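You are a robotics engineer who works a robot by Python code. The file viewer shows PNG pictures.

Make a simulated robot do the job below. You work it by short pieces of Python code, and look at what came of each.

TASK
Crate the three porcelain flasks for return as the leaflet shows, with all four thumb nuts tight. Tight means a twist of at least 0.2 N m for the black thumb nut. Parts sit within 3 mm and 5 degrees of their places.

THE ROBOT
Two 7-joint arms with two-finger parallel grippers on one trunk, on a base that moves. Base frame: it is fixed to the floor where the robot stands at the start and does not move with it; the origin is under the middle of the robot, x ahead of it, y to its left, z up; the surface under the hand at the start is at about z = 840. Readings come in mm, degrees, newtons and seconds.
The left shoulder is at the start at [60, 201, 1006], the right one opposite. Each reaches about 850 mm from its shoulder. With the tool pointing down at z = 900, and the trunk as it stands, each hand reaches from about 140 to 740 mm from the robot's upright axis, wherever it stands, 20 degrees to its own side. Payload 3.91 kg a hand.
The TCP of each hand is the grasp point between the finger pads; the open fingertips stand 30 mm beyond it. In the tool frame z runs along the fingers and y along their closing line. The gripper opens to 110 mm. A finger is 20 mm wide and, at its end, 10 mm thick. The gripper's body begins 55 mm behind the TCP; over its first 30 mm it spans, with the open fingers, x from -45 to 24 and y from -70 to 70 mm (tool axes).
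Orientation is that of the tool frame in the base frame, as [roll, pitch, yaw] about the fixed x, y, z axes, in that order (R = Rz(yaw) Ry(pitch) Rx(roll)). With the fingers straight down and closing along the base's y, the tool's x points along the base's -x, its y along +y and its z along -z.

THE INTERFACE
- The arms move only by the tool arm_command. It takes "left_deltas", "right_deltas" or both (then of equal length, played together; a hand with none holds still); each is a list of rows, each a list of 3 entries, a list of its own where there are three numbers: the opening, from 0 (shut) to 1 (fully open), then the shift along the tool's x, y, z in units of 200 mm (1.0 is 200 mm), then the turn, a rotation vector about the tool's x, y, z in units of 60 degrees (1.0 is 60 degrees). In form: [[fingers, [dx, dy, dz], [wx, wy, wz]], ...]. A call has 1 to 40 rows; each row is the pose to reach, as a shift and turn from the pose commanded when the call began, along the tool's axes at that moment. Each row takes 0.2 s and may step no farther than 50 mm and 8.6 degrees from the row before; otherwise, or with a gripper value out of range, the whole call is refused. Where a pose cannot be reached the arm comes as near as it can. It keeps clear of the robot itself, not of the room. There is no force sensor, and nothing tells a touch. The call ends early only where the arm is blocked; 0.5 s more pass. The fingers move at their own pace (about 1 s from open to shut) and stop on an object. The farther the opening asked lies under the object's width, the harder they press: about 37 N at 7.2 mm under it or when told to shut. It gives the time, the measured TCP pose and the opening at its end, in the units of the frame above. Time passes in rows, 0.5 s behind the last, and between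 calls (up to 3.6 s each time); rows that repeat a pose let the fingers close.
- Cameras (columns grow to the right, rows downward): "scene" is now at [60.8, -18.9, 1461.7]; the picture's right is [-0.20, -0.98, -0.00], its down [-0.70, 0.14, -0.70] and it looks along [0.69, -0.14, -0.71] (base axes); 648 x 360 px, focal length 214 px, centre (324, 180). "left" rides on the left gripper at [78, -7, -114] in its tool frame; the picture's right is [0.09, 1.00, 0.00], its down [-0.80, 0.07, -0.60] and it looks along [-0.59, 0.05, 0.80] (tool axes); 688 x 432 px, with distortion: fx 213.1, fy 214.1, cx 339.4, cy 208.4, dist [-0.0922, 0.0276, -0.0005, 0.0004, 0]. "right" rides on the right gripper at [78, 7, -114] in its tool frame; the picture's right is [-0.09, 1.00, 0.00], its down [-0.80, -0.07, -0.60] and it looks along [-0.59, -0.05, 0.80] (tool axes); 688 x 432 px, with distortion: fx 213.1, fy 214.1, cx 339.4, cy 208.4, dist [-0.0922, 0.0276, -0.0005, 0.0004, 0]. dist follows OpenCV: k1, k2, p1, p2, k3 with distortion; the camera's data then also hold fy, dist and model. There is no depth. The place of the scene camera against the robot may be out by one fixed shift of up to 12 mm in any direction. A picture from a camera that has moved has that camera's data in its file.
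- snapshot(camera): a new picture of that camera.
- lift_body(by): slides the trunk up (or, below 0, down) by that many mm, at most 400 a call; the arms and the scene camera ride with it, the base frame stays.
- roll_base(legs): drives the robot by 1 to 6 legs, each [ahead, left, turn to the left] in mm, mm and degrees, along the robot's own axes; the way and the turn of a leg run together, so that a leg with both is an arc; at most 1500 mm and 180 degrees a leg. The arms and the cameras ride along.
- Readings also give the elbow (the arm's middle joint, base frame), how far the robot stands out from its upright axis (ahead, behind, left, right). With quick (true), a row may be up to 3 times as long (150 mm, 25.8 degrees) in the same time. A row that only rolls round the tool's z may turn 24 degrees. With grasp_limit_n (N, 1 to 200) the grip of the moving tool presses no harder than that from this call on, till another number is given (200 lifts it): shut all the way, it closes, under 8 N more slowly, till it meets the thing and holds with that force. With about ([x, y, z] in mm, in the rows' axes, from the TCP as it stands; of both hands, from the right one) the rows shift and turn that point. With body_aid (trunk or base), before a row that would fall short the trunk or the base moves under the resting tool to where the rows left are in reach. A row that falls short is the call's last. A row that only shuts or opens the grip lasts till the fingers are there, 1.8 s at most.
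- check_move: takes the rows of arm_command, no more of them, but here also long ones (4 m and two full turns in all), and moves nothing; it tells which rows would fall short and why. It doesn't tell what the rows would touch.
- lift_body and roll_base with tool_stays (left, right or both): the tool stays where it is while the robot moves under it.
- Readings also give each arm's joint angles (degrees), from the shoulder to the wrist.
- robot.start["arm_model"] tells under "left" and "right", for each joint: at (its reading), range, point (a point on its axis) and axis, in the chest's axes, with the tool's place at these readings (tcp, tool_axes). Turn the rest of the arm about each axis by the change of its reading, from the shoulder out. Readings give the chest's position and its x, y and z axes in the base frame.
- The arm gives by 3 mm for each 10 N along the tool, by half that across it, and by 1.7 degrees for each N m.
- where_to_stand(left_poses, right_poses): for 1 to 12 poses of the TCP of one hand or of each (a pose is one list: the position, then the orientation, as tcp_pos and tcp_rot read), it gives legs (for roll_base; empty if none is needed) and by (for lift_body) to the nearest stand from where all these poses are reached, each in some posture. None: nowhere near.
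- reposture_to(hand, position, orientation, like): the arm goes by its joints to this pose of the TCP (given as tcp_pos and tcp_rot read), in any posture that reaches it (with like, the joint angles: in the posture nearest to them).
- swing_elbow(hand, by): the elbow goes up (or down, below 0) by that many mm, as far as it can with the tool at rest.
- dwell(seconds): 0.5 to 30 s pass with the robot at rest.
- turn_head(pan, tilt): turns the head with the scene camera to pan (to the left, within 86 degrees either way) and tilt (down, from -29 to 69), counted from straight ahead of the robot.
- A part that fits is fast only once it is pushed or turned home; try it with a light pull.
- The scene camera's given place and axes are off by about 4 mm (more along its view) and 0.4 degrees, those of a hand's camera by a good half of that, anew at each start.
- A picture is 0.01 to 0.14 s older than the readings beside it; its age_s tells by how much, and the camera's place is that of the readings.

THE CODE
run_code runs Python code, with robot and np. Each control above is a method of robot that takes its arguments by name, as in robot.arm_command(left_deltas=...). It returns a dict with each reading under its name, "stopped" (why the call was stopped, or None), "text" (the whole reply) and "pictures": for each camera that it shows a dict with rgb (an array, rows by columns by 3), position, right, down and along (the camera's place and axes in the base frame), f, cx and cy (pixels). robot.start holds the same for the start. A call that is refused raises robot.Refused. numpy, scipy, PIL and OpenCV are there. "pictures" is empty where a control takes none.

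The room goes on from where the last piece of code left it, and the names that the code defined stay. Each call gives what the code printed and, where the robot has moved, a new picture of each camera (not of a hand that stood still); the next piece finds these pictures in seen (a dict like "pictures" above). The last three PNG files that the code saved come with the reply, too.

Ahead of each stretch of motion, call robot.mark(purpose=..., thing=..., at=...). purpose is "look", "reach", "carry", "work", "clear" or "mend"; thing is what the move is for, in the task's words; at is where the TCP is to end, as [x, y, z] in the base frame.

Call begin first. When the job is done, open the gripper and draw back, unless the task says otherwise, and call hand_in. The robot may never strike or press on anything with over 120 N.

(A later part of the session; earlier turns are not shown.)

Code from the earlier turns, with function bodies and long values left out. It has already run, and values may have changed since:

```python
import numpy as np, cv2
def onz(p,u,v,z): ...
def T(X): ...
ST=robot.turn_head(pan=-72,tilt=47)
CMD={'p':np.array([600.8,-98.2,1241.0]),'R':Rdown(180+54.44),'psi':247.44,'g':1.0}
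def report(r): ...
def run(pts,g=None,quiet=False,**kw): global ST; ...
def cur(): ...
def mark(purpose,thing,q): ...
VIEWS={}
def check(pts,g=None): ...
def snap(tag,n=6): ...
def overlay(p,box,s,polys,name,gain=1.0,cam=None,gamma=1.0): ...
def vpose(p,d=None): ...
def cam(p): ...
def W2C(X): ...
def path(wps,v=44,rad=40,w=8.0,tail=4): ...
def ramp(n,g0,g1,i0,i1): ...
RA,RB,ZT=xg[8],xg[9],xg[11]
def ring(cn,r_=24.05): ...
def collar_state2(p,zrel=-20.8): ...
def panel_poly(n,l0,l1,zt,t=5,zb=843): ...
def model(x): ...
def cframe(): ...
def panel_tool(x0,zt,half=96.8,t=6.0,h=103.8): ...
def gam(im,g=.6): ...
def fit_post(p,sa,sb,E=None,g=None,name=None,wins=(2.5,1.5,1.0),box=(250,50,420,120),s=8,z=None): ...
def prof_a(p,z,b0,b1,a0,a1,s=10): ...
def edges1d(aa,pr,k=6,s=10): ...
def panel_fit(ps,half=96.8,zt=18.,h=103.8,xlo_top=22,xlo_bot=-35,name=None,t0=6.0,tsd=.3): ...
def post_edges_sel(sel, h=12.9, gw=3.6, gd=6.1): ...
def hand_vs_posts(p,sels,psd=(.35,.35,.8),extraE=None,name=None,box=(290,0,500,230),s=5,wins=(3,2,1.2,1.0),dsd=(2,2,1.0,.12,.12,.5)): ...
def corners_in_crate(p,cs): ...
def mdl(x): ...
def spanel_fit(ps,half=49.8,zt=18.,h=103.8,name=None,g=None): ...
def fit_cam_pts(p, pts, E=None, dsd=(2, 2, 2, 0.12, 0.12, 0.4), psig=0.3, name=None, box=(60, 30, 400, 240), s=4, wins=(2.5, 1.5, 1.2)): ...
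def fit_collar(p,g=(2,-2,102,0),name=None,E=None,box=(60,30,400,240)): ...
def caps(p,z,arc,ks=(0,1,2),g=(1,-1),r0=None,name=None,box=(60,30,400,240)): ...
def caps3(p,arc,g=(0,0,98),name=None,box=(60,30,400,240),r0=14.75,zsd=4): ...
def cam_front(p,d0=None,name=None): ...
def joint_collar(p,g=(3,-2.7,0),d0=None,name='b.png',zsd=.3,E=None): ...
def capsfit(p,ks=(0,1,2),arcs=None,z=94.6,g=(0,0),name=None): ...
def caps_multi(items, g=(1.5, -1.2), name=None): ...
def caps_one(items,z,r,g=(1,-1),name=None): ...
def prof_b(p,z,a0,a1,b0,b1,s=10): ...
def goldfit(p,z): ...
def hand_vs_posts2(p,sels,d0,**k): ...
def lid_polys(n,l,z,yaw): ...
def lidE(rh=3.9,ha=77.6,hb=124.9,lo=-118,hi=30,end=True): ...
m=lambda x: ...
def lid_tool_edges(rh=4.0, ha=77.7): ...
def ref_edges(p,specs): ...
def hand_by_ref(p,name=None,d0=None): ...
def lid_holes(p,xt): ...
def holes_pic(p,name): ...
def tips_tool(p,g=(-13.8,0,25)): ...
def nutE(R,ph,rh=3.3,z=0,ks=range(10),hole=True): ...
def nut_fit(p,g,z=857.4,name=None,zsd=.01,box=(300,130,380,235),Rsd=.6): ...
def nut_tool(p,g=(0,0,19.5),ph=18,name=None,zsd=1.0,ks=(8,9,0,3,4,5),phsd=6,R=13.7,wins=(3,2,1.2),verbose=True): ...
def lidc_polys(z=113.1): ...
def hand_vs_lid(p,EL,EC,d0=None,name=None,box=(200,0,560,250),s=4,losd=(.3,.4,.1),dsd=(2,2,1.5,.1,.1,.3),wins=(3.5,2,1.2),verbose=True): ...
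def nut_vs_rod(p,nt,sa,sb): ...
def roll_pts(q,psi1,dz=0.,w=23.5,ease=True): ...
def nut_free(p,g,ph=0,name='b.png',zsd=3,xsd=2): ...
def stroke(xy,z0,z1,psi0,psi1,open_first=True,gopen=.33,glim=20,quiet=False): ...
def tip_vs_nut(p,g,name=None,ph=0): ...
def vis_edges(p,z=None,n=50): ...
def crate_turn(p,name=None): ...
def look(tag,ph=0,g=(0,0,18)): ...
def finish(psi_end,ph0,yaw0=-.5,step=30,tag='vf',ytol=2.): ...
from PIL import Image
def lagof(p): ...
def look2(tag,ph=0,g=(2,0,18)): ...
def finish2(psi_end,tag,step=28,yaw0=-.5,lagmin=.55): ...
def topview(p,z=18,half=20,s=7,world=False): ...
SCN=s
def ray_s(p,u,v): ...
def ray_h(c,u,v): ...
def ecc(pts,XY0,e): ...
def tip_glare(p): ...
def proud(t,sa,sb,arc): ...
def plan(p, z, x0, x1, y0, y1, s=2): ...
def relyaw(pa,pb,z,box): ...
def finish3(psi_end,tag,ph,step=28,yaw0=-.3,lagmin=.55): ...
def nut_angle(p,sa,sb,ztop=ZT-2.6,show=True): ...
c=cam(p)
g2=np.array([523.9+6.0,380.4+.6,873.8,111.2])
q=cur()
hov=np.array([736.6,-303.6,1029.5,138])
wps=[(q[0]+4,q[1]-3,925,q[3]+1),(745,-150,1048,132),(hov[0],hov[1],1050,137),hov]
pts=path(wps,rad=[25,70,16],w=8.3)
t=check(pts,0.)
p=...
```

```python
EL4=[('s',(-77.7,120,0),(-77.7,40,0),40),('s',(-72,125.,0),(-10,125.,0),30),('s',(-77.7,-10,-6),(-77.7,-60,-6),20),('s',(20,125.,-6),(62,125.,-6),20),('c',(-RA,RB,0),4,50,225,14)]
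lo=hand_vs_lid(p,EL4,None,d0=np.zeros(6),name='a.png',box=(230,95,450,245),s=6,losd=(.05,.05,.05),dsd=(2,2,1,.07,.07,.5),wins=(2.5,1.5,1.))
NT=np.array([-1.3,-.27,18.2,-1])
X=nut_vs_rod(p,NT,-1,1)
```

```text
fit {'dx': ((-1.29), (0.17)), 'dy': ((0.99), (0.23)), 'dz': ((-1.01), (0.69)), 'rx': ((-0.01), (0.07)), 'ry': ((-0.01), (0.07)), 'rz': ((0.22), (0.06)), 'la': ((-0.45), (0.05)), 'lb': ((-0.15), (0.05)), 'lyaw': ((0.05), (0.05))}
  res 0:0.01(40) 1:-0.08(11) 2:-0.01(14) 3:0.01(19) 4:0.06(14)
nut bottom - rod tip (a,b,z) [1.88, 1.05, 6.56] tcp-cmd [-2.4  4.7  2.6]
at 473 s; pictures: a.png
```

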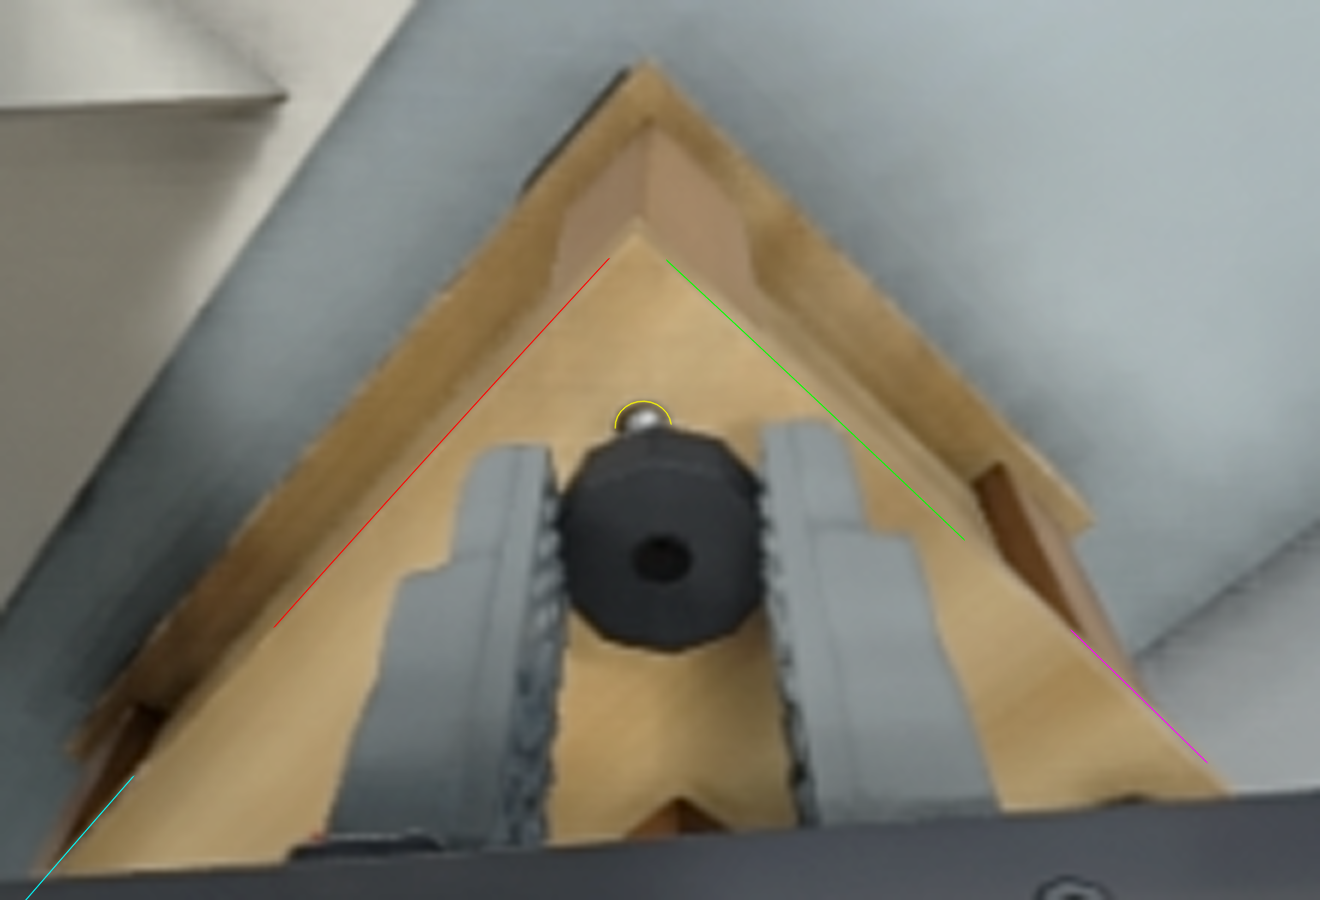

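```python
q1=np.array([735.0,-304.5,1024.6,138])
mark('carry','thumb nut',q1)
run(path([q1],v=6,tail=1),g=0.)
p=snap('v168',8)
EL4[2]=('s',(-77.7,-5,-6),(-77.7,-40,-6),20);EL4[4]=('c',(-RA,RB,0),4,80,195,12)
lo=hand_vs_lid(p,EL4,None,d0=np.r_[VIEWS['v167']['d'][:2],-.3,0,0,.2],name='a.png',box=(230,95,450,245),s=6,losd=(.05,.05,.05),dsd=(2,2,.7,.07,.07,.5),wins=(2.5,1.5,1.))
X=nut_vs_rod(p,NT,-1,1)
```

```text
t 473.5 stopped None cmd [ 735.  -304.5 1024.6] 138.0 meas-cmd [-3.4  4.2  3.2] rot [0.0, 0.2, -0.1] w 24.5 
  q [19.4, 29.8, -82.7, 101.8, 38.1, 57.2, -2.8] elbow [ 543.2 -117.  1404.6] chest z 1144.5
fit {'dx': ((-1.24), (0.21)), 'dy': ((0.28), (0.33)), 'dz': ((-2.23), (0.91)), 'rx': ((-0.1), (0.14)), 'ry': ((-0.04), (0.09)), 'rz': ((0.35), (0.06)), 'la': ((-0.45), (0.05)), 'lb': ((-0.15), (0.05)), 'lyaw': ((0.05), (0.05))}
  res 0:0.04(38) 1:-0.15(15) 2:-0.13(17) 3:0.15(19) 4:0.15(9)
nut bottom - rod tip (a,b,z) [-1.4, -1.48, -0.32] tcp-cmd [-4.1  3.1  0.6]
at 474 s; pictures: scene, right, a.png
```

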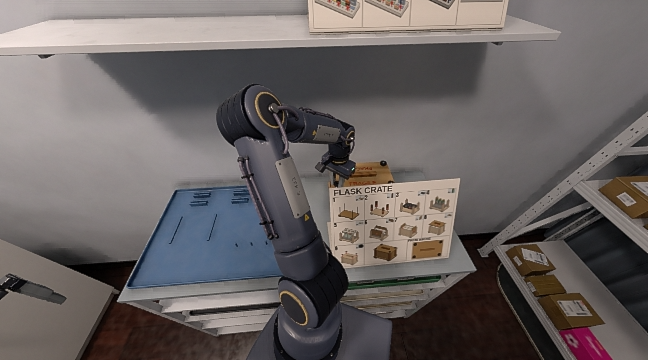

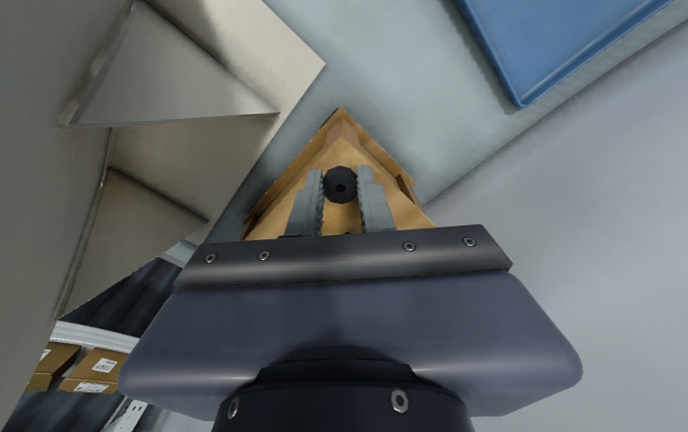

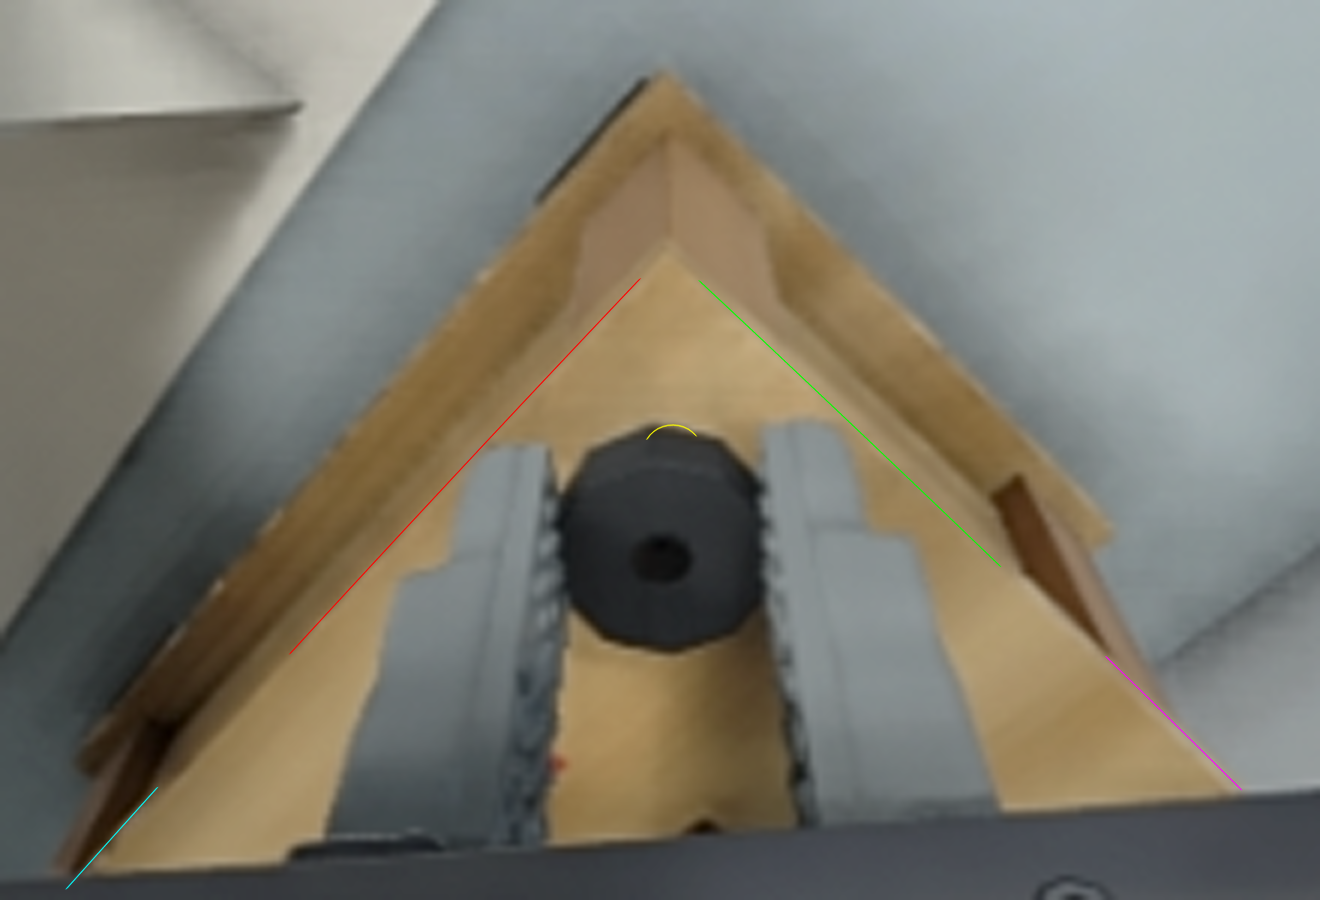

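```python
def fitFL(p,name=None):
    d0=np.r_[-1.2,.8,-.3,0,0,.25]
    lo=hand_vs_lid(p,EL4[:4],None,d0=d0,name=name,box=(230,95,450,245),s=5,losd=(.02,.02,.02),dsd=(2,2,.05,.03,.03,.5),wins=(2.5,1.5,1.))
    p_,R_=vpose(p);X=W2C(p_+R_@np.array([NT[0],NT[1],NT[2]+14]))-[-RA,RB,ZT];print(p['tag'],'nut-rod',np.round(X,2),'tcp-cmd',np.round(T(p_-p['cp']),1));return X
fitFL(VIEWS['v167']);X=fitFL(VIEWS['v168'],'a.png')
```

```text
fit {'dx': ((-1.36), (0.07)), 'dy': ((1.21), (0.07)), 'dz': ((-0.3), (0.05)), 'rx': ((-0.01), (0.03)), 'ry': ((-0.0), (0.03)), 'rz': ((0.22), (0.04)), 'la': ((-0.45), (0.02)), 'lb': ((-0.15), (0.02)), 'lyaw': ((0.05), (0.02))}
  res 0:0.04(40) 1:-0.09(16) 2:-0.08(20) 3:0.06(19)
v167 nut-rod [1.8 1.2 7.3] tcp-cmd [-2.5  4.9  3.3]
fit {'dx': ((-1.76), (0.08)), 'dy': ((0.11), (0.11)), 'dz': ((-0.3), (0.05)), 'rx': ((0.02), (0.04)), 'ry': ((0.01), (0.03)), 'rz': ((0.53), (0.05)), 'la': ((-0.45), (0.02)), 'lb': ((-0.15), (0.02)), 'lyaw': ((0.05), (0.02))}
  res 0:-0.02(37) 1:0.94(6) 2:0.04(17) 3:-0.14(19)
v168 nut-rod [-1.9 -1.7  1.6] tcp-cmd [-4.6  2.8  2.5]
at 474 s; pictures: a.png
```

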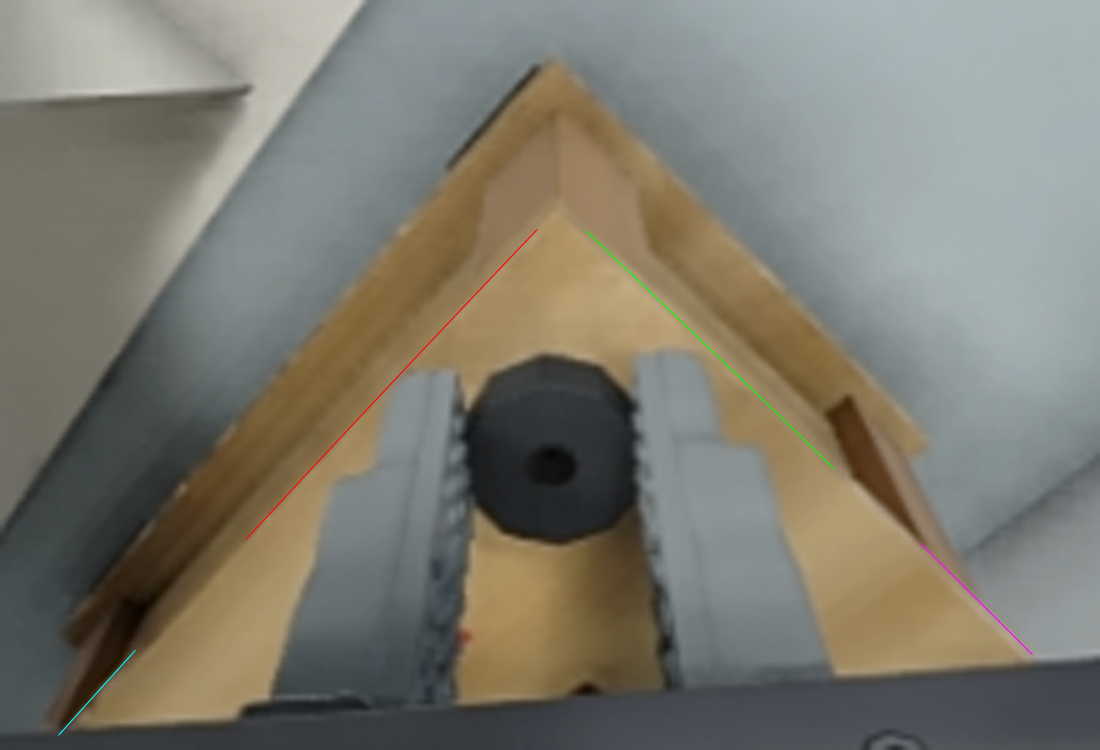

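```python
q1=np.array([736.3,-303.3,1024.6,138])
mark('carry','thumb nut',q1)
run([q1],g=0.)
p=snap('v169',8);X=fitFL(p,'a.png')
```

```text
t 474.0 stopped None cmd [ 736.3 -303.3 1024.6] 138.0 meas-cmd [-3.5  2.   2.9] rot [0.0, 0.2, -0.1] w 24.5 
  q [19.6, 29.9, -82.5, 101.5, 38.1, 57.3, -2.6] elbow [ 544.  -118.2 1399. ] chest z 1144.5
fit {'dx': ((-0.8), (0.07)), 'dy': ((0.8), (0.08)), 'dz': ((-0.3), (0.05)), 'rx': ((-0.01), (0.03)), 'ry': ((-0.01), (0.03)), 'rz': ((0.36), (0.04)), 'la': ((-0.45), (0.02)), 'lb': ((-0.15), (0.02)), 'lyaw': ((0.05), (0.02))}
  res 0:0.04(40) 1:-0.33(17) 2:-0.12(17) 3:0.11(18)
v169 nut-rod [-0.6 -0.5  1.9] tcp-cmd [-4.6  2.8  2.9]
at 474 s; pictures: scene, a.png
```

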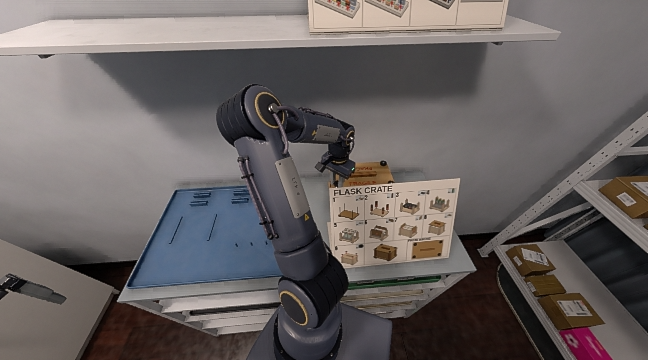

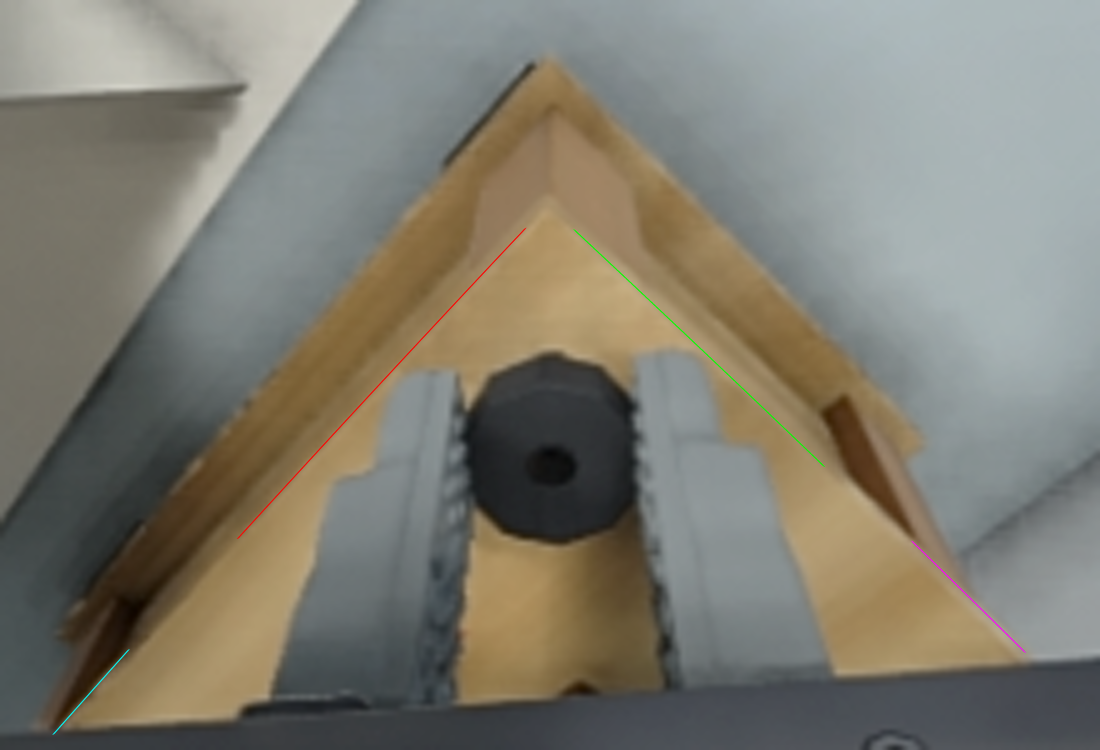

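```python
XY=(736.9,-302.8)
mark('carry','thumb nut',np.r_[XY,1011])
run([np.r_[XY,1023,138],np.r_[XY,1020,138],np.r_[XY,1016.5,138]],g=0.)
p=snap('v170',8);X=fitFL(p,'a.png')
NT2=nut_tool(p,NT[:3],ph=0,ks=(8,9,0,1,4,5),zsd=.3)
```

```text
t 475.3 stopped None cmd [ 736.9 -302.8 1016.5] 138.0 meas-cmd [-4.4  1.9  3.6] rot [0.1, 0.1, -0.1] w 24.0 
  q [20.8, 30.5, -81.1, 101.9, 38.9, 56.5, -3.2] elbow [ 547.3 -115.2 1400.3] chest z 1144.5
fit {'dx': ((-0.93), (0.07)), 'dy': ((1.33), (0.07)), 'dz': ((-0.3), (0.05)), 'rx': ((-0.01), (0.03)), 'ry': ((-0.01), (0.03)), 'rz': ((0.36), (0.05)), 'la': ((-0.45), (0.02)), 'lb': ((-0.15), (0.02)), 'lyaw': ((0.05), (0.02))}
  res 0:0.04(38) 1:-0.27(21) 2:-0.18(14) 3:0.25(14)
v170 nut-rod [-0.8 -0.1 -5.6] tcp-cmd [-5.3  2.7  3.4]
fit {'x': ((-1.38), (0.2)), 'y': ((-0.24), (0.09)), 'z': ((18.12), (0.3)), 'ph': ((-11.68), (2.29))}
  res 0:1.06(5) 1:-0.53(4) 2:-0.39(3) 3:0.02(5) 4:0.18(5) 5:0.23(5) 6:0.20(16)
at 475 s; pictures: scene, right, a.png
```

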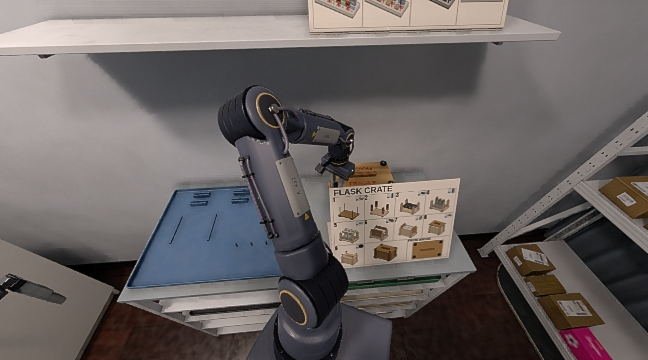

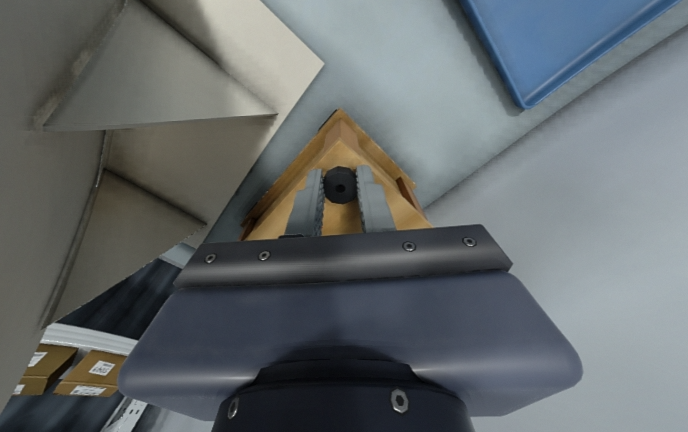

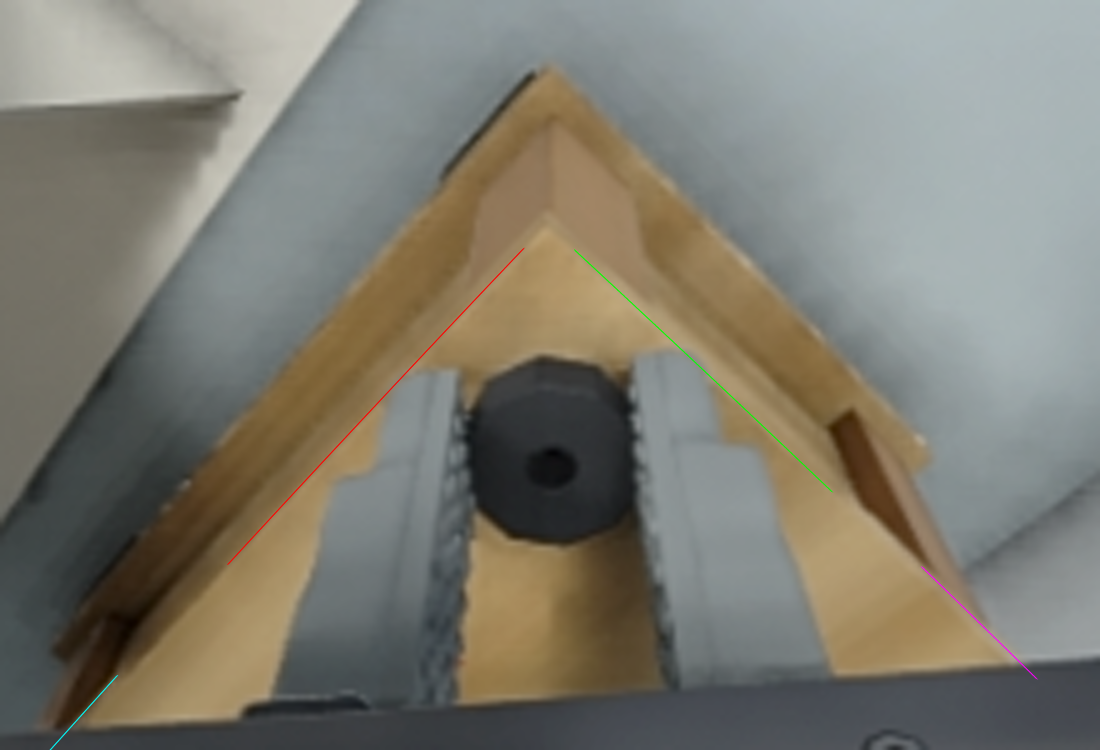

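```python
XY0=np.array([738.2,-303.7])
top=np.r_[XY0,1009.4,142]
pts=ecc([np.r_[XY0,1012.5,140],top]+roll_pts(top,-38,dz=-.7),XY0,-1.3)
t=check(pts,0.);print(t)
if t.startswith('every row'):
    mark('work','thumb nut',pts[-1])
    run(pts,g=0.)
    lg,x,xc,im=look2('v171',ph=-4);print(ST["right joints allow a turn about the tool's z of"])
    Image.fromarray(im).save('a.png')
```

```text
every row is in reach
t 477.9 stopped None cmd [ 739.2 -304.5 1008.7] -38.0 meas-cmd [-3.1  1.3  5.9] rot [0.0, -0.3, 0.2] w 24.0 
  q [23.7, 58.1, -103.8, 101.5, 69.3, 79.9, 153.8] elbow [ 600.   -26.7 1272.7] chest z 1144.1
psi -38.0 lag 0.11 nut x,y,z,ph,tip [-1.2 -0.2 18.  -3.8  1.4] r 0.39 crate a,b,yaw [ 0.7 -1.6 -0.6] w 24.0 tcp-cmd [-2.7  1.4  5.2]
[20.0, -360.0]
at 478 s; pictures: scene, right, a.png
```

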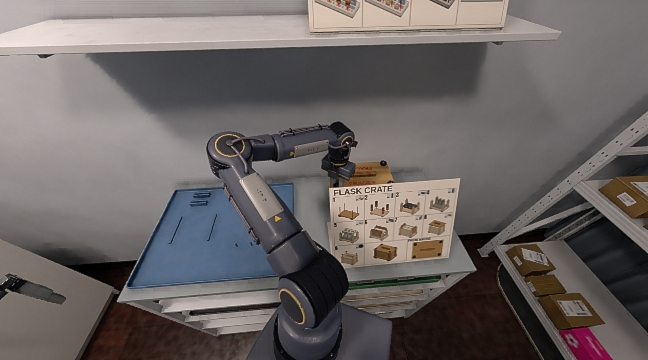

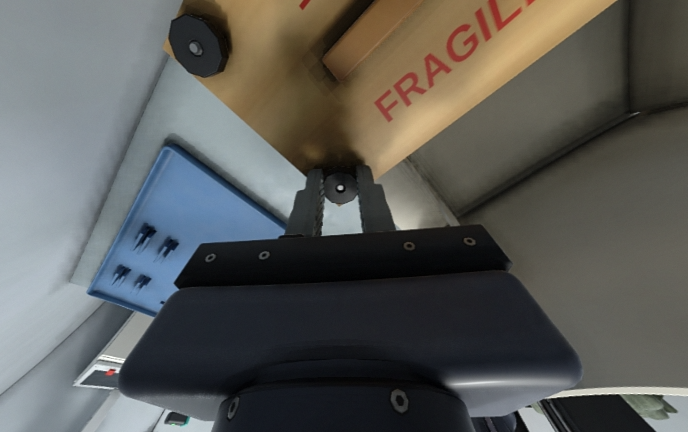

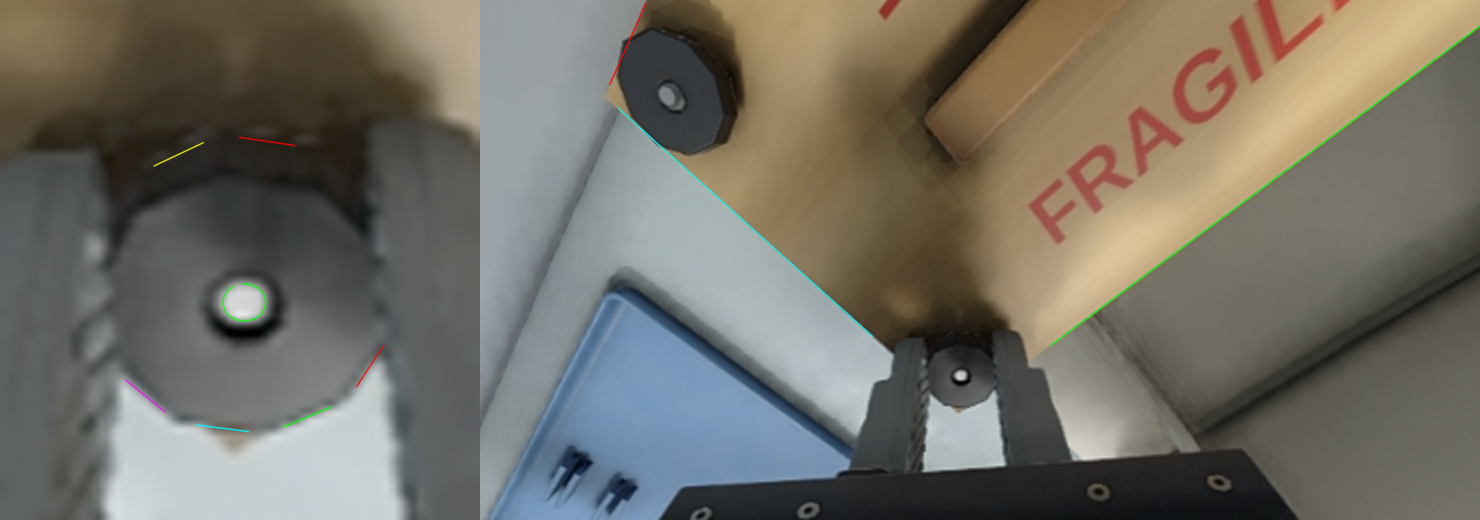

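```python
XY=(737.8,-303.8)
mark('work','thumb nut',np.r_[XY,1007.3])
for k in range(4):
    stroke(XY,1008.3,1007.3,142 if k==0 else 136,-44,glim=20,quiet=True)
    lg,x,xc,im=look2('v172_%d'%k,ph=-4)
Image.fromarray(np.hstack([topview(VIEWS[t]) for t in ['v171']+['v172_%d'%j for j in range(4)]])).save('a.png')
report(ST)
```

```text
psi -44.0 lag -0.14 nut x,y,z,ph,tip [-1.4 -0.3 18.  -4.1  1.5] r 0.46 crate a,b,yaw [ 0.2 -0.8 -0.4] w 24.0 tcp-cmd [-3.2  2.   4.6]
psi -44.0 lag -0.02 nut x,y,z,ph,tip [-1.6 -0.3 18.  -5.1  0.6] r 0.51 crate a,b,yaw [-1.1 -1.3 -0.5] w 24.0 tcp-cmd [-3.7  1.4  3.4]
psi -44.0 lag -0.14 nut x,y,z,ph,tip [ 0.1 -0.1 18.  -4.4 -0.2] r 0.33 crate a,b,yaw [ 0.1 -0.9 -0.3] w 24.0 tcp-cmd [-3.4  1.6  5.3]
psi -44.0 lag -0.15 nut x,y,z,ph,tip [-0.1 -0.3 18.  -4.5 -0.5] r 0.42 crate a,b,yaw [ 0.1 -0.7 -0.5] w 24.0 tcp-cmd [-3.3  2.4  4. ]
t 502.8 stopped None cmd [ 737.8 -303.8 1007.3] -44.0 meas-cmd [-3.7  2.7  4.2] rot [0.0, -0.1, -0.1] w 24.0 
  q [24.2, 60.2, -104.7, 102.0, 71.1, 81.5, 159.1] elbow [ 602.4  -23.2 1261.4] chest z 1145.5
at 503 s; pictures: scene, right, a.png
```

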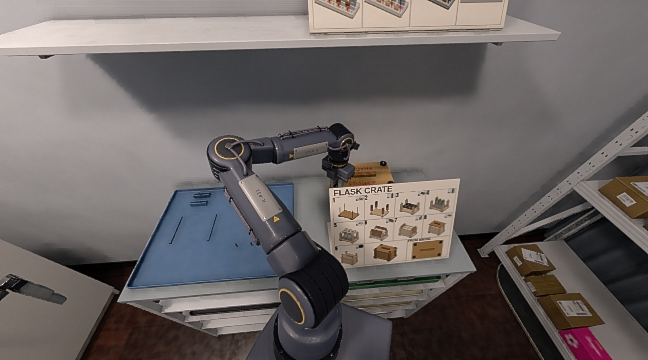

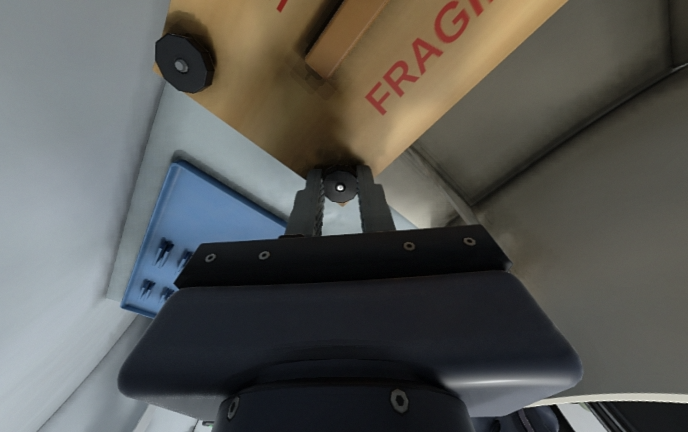

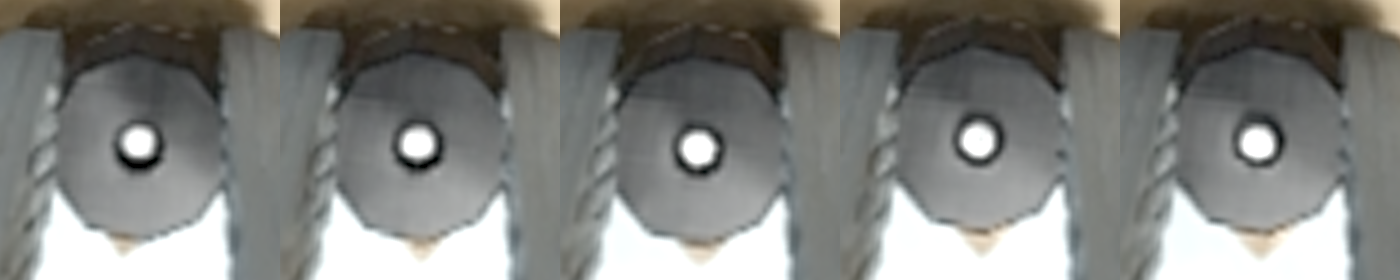

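```python
for k in range(3):
    stroke(XY,1008.2,1007.3,136,-44,glim=20 if k<2 else 28,quiet=True)
    lg,x,xc,im=look2('v173_%d'%k,ph=-4)
Image.fromarray(np.hstack([topview(VIEWS[t]) for t in ['v173_%d'%j for j in range(3)]])).save('a.png')
report(ST)
```

```text
psi -44.0 lag -0.1 nut x,y,z,ph,tip [-0.5 -0.2 18.  -5.4 -1. ] r 0.41 crate a,b,yaw [-1.2 -0.7 -0.7] w 24.0 tcp-cmd [-3.7  2.2  3.7]
psi -44.0 lag -0.14 nut x,y,z,ph,tip [ 0.8 -0.1 18.  -5.4 -1.4] r 0.3 crate a,b,yaw [-0.  -0.5 -0.7] w 23.7 tcp-cmd [-3.2  3.   4. ]
psi -44.0 lag 0.09 nut x,y,z,ph,tip [ 1.4 -0.  18.  -3.9 -1.7] r 0.23 crate a,b,yaw [-0.2 -0.7 -0.6] w 23.6 tcp-cmd [-3.6  2.5  5.5]
t 520.5 stopped None cmd [ 737.8 -303.8 1007.3] -44.0 meas-cmd [-4.   1.9  5.5] rot [0.2, -0.4, 0.1] w 23.6 
  q [24.1, 60.6, -105.5, 102.1, 71.6, 82.1, 158.6] elbow [ 601.9  -21.1 1260.7] chest z 1144.9
at 521 s; pictures: scene, a.png
```

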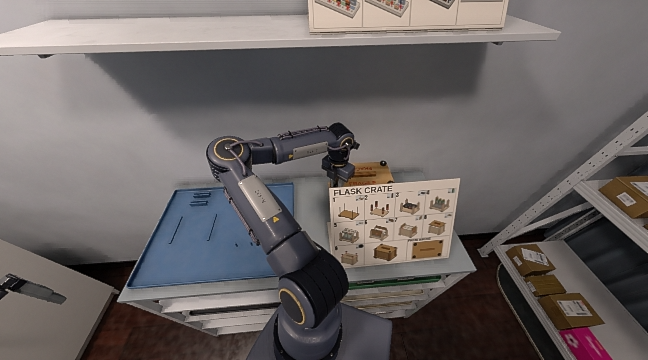

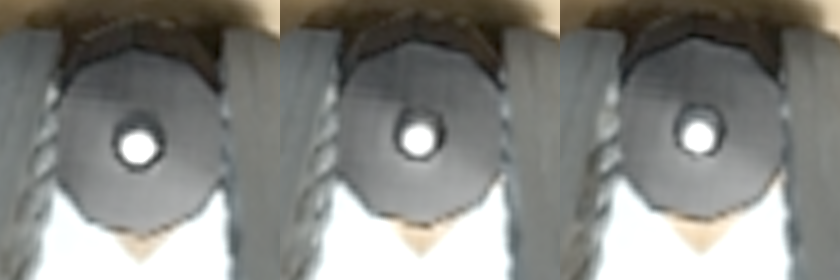

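```python
stroke(XY,1007.6,1007.5,90,72,glim=28,quiet=True)
tags=[];ph=-14
for k in range(8):
    lg,x,xc,im=look2('v174_%d'%k,ph=ph+4);tags.append('v174_%d'%k)
    d=(x[3]-ph+18)%36-18
    if lg>.85 or (k and abs(d)>7) or abs(xc[2]+.5)>1.5: break
    ph=x[3]
    run(roll_pts(cur(),CMD['psi']-(8 if lg>.4 else 16),w=20,ease=False),g=0.,quiet=True)
Image.fromarray(np.hstack([topview(VIEWS[t]) for t in tags[-5:]])).save('a.png');report(ST)
```

```text
psi 72.0 lag 0.68 nut x,y,z,ph,tip [  0.8  -0.3  18.  -17.   -2.1] r 0.3 crate a,b,yaw [-0.4 -1.3 -0.7] w 23.6 tcp-cmd [-3.8  3.   4. ]
psi 64.0 lag 0.7 nut x,y,z,ph,tip [  0.5  -0.   18.  -13.6   2.6] r 0.4 crate a,b,yaw [ 0.5 -1.7 -0.6] w 23.6 tcp-cmd [-3.4  3.   4.7]
psi 56.0 lag 0.96 nut x,y,z,ph,tip [  0.3  -0.2  18.  -13.6  -1.9] r 0.38 crate a,b,yaw [ 1.8 -1.9 -0.4] w 23.7 tcp-cmd [-3.5  3.   4.4]
t 525.6 stopped None cmd [ 737.8 -303.8 1007.5] 56.0 meas-cmd [-3.3  3.2  4.7] rot [-0.1, 0.3, 1.0] w 23.7 
  q [21.1, 48.7, -96.1, 102.1, 60.3, 69.7, 63.6] elbow [ 580.3  -47.9 1322.3] chest z 1145.1
at 526 s; pictures: scene, right, a.png
```

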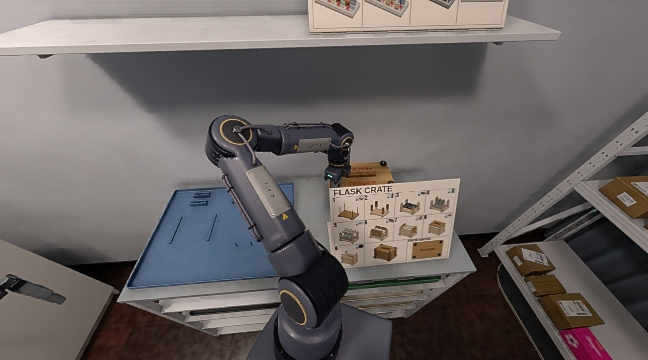

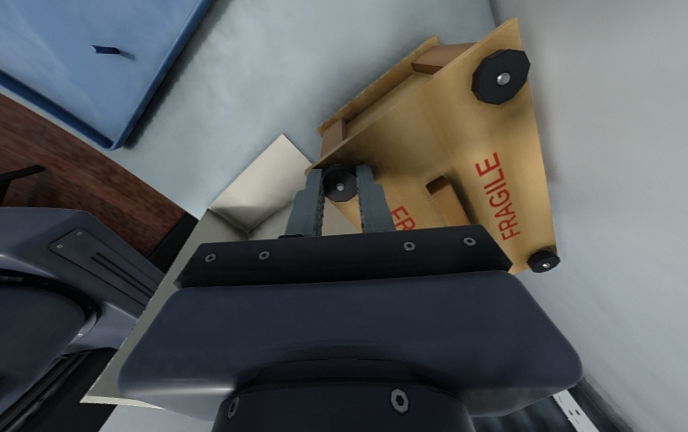

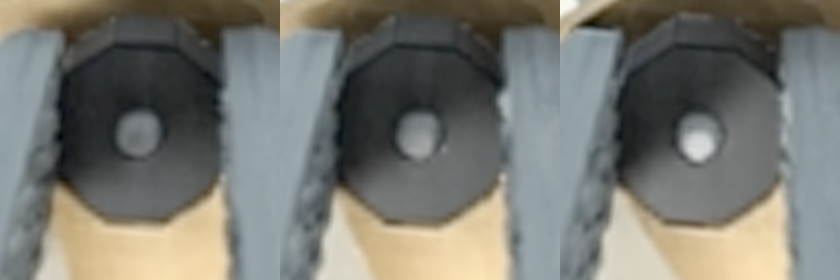

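```python
q=cur()
end=np.array([765,-175,1110,84])
mark('clear','thumb nut',end)
run([q,np.r_[q[:2],1026,q[3]]],g=[.38,.38],grasp_limit_n=200,quiet=True)
pts=path([(q[0],q[1],1060,q[3]+2),end],rad=25,w=8,v=36,tail=3)
run(pts,g=ramp(len(pts),.38,1.,1,len(pts)-1))
p=snap('v175',10)
overlay(cam(p),(190,90,490,260),4,[],'a.png',gamma=.8)
s=robot.snapshot(camera='scene')['pictures']['scene']
Image.fromarray(s['rgb'][130:300,100:490]).resize((1560,680),Image.LANCZOS).save('b.png')
```

```text
t 528.8 stopped None cmd [ 765. -175. 1110.] 84.0 meas-cmd [-2.9  3.   1.8] rot [0.1, 0.5, 0.0] w 109.8 
  q [-1.5, 47.5, -107.1, 91.2, 49.6, 81.9, 62.3] elbow [ 502.    -5.5 1361.3] chest z 1144.4
at 529 s; pictures: scene, right, a.png, b.png
```

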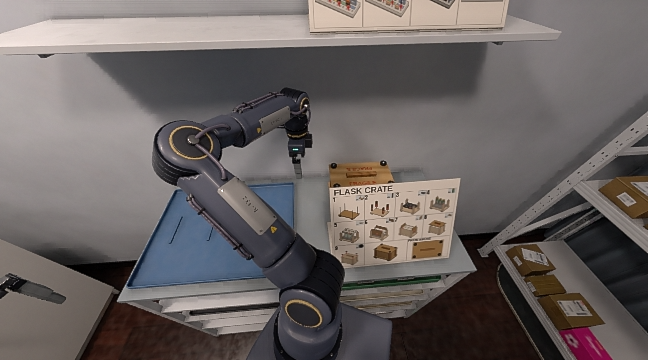

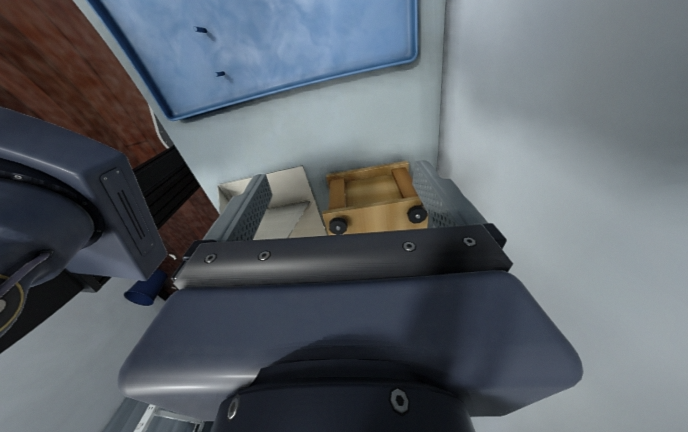

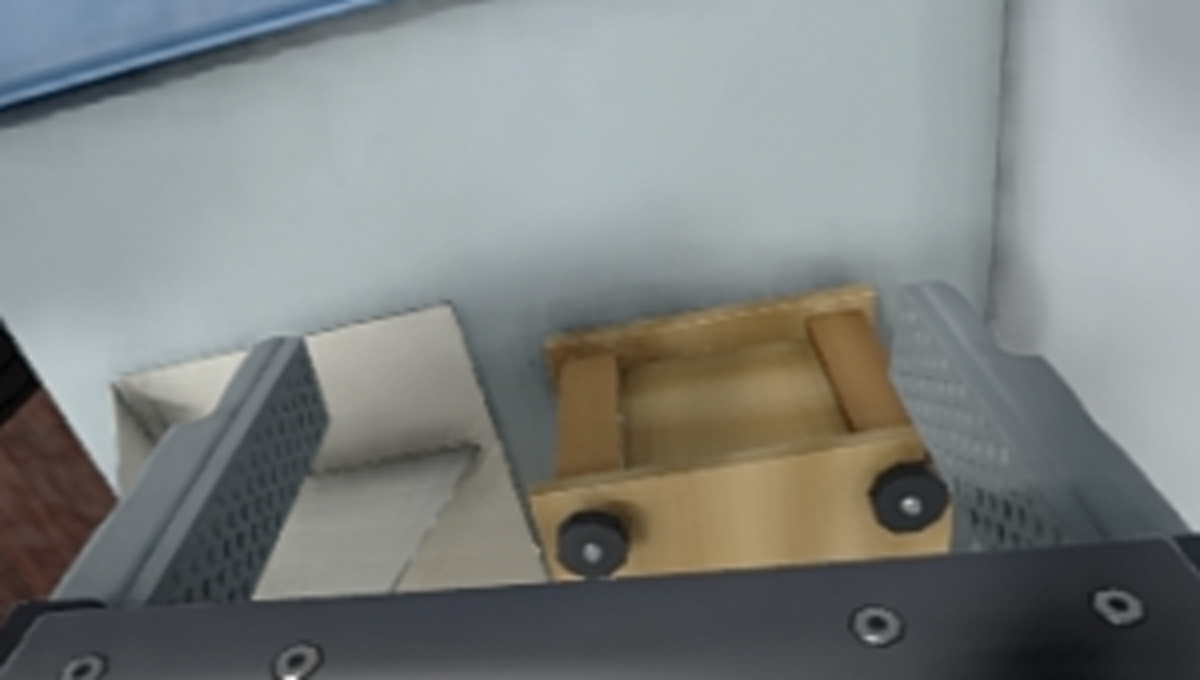

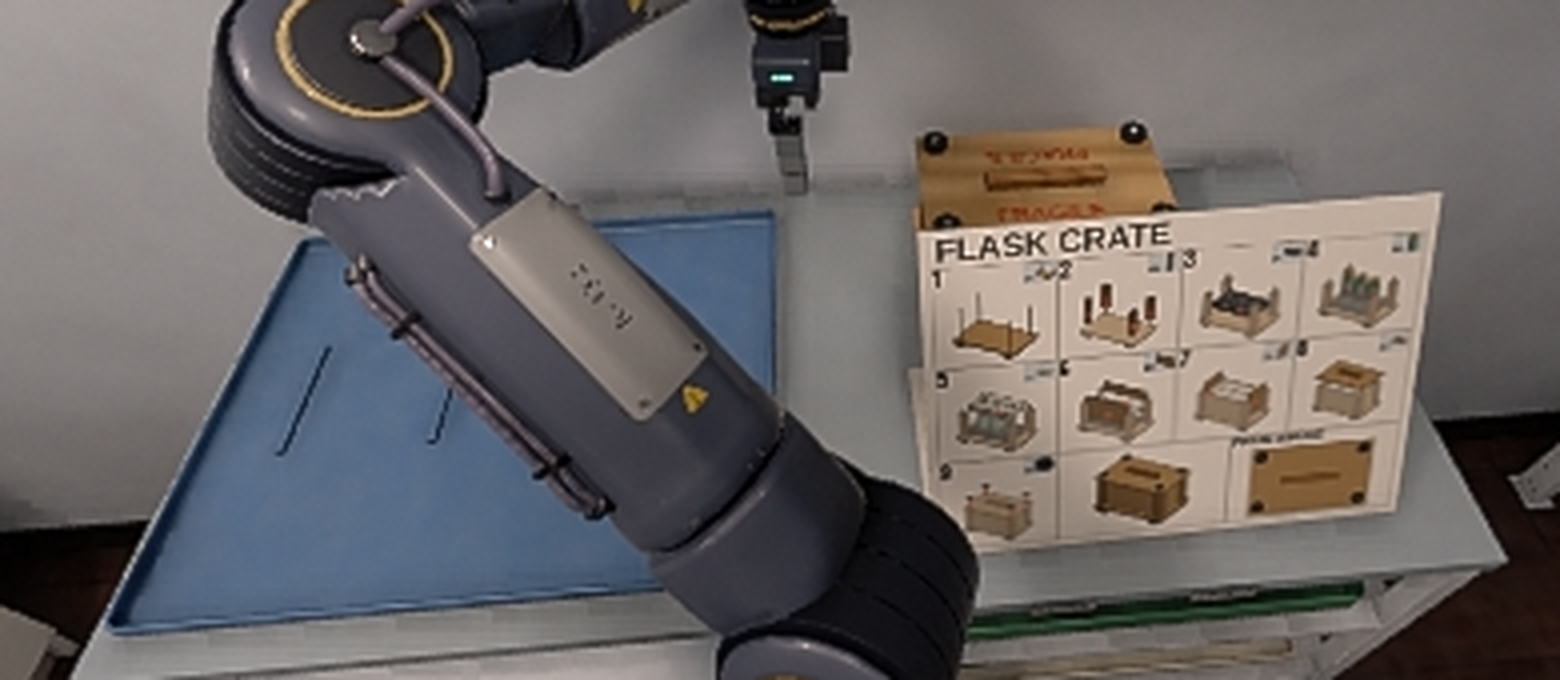

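```python
a=[nut_angle(VIEWS['v174_2'],-1,1),nut_angle(VIEWS['v175'],-1,1),nut_angle(VIEWS['v140'],1,1),nut_angle(VIEWS['v174_2'],1,1),nut_angle(VIEWS['v175'],1,1),nut_angle(VIEWS['v162'],-1,-1),nut_angle(VIEWS['v164'],-1,-1)]
Image.fromarray(np.hstack(a)).save('a.png')
d=np.abs(s['rgb'].astype(int)-SCN['rgb'].astype(int)).mean(2)
print('leaflet picture change',round(d[195:255,345:450].mean(),1), ST['right_gripper_width'],ST['left_gripper_width'])
```

```text
v174_2 (-1, 1) theta 35.6 r 0.33 psi 56 lag 0.96
v175 (-1, 1) theta 1.5 r 0.15 psi 84 lag -0.03
v140 (1, 1) theta 26.9 r 0.35 psi 96 lag 0.73
v174_2 (1, 1) theta 28.6 r 0.36 psi 56 lag 0.96
v175 (1, 1) theta 29.9 r 0.22 psi 84 lag -0.03
v162 (-1, -1) theta 26.8 r 0.39 psi 87 lag 1.29
v164 (-1, -1) theta 29.6 r 0.38 psi 113 lag 0.93
leaflet picture change 4.7 109.8 109.9
at 529 s; pictures: a.png
```

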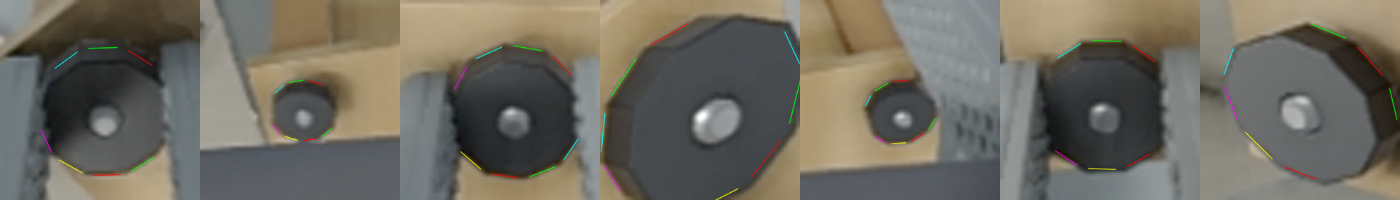

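Request:
hand_in()

```text
Handed in.
```

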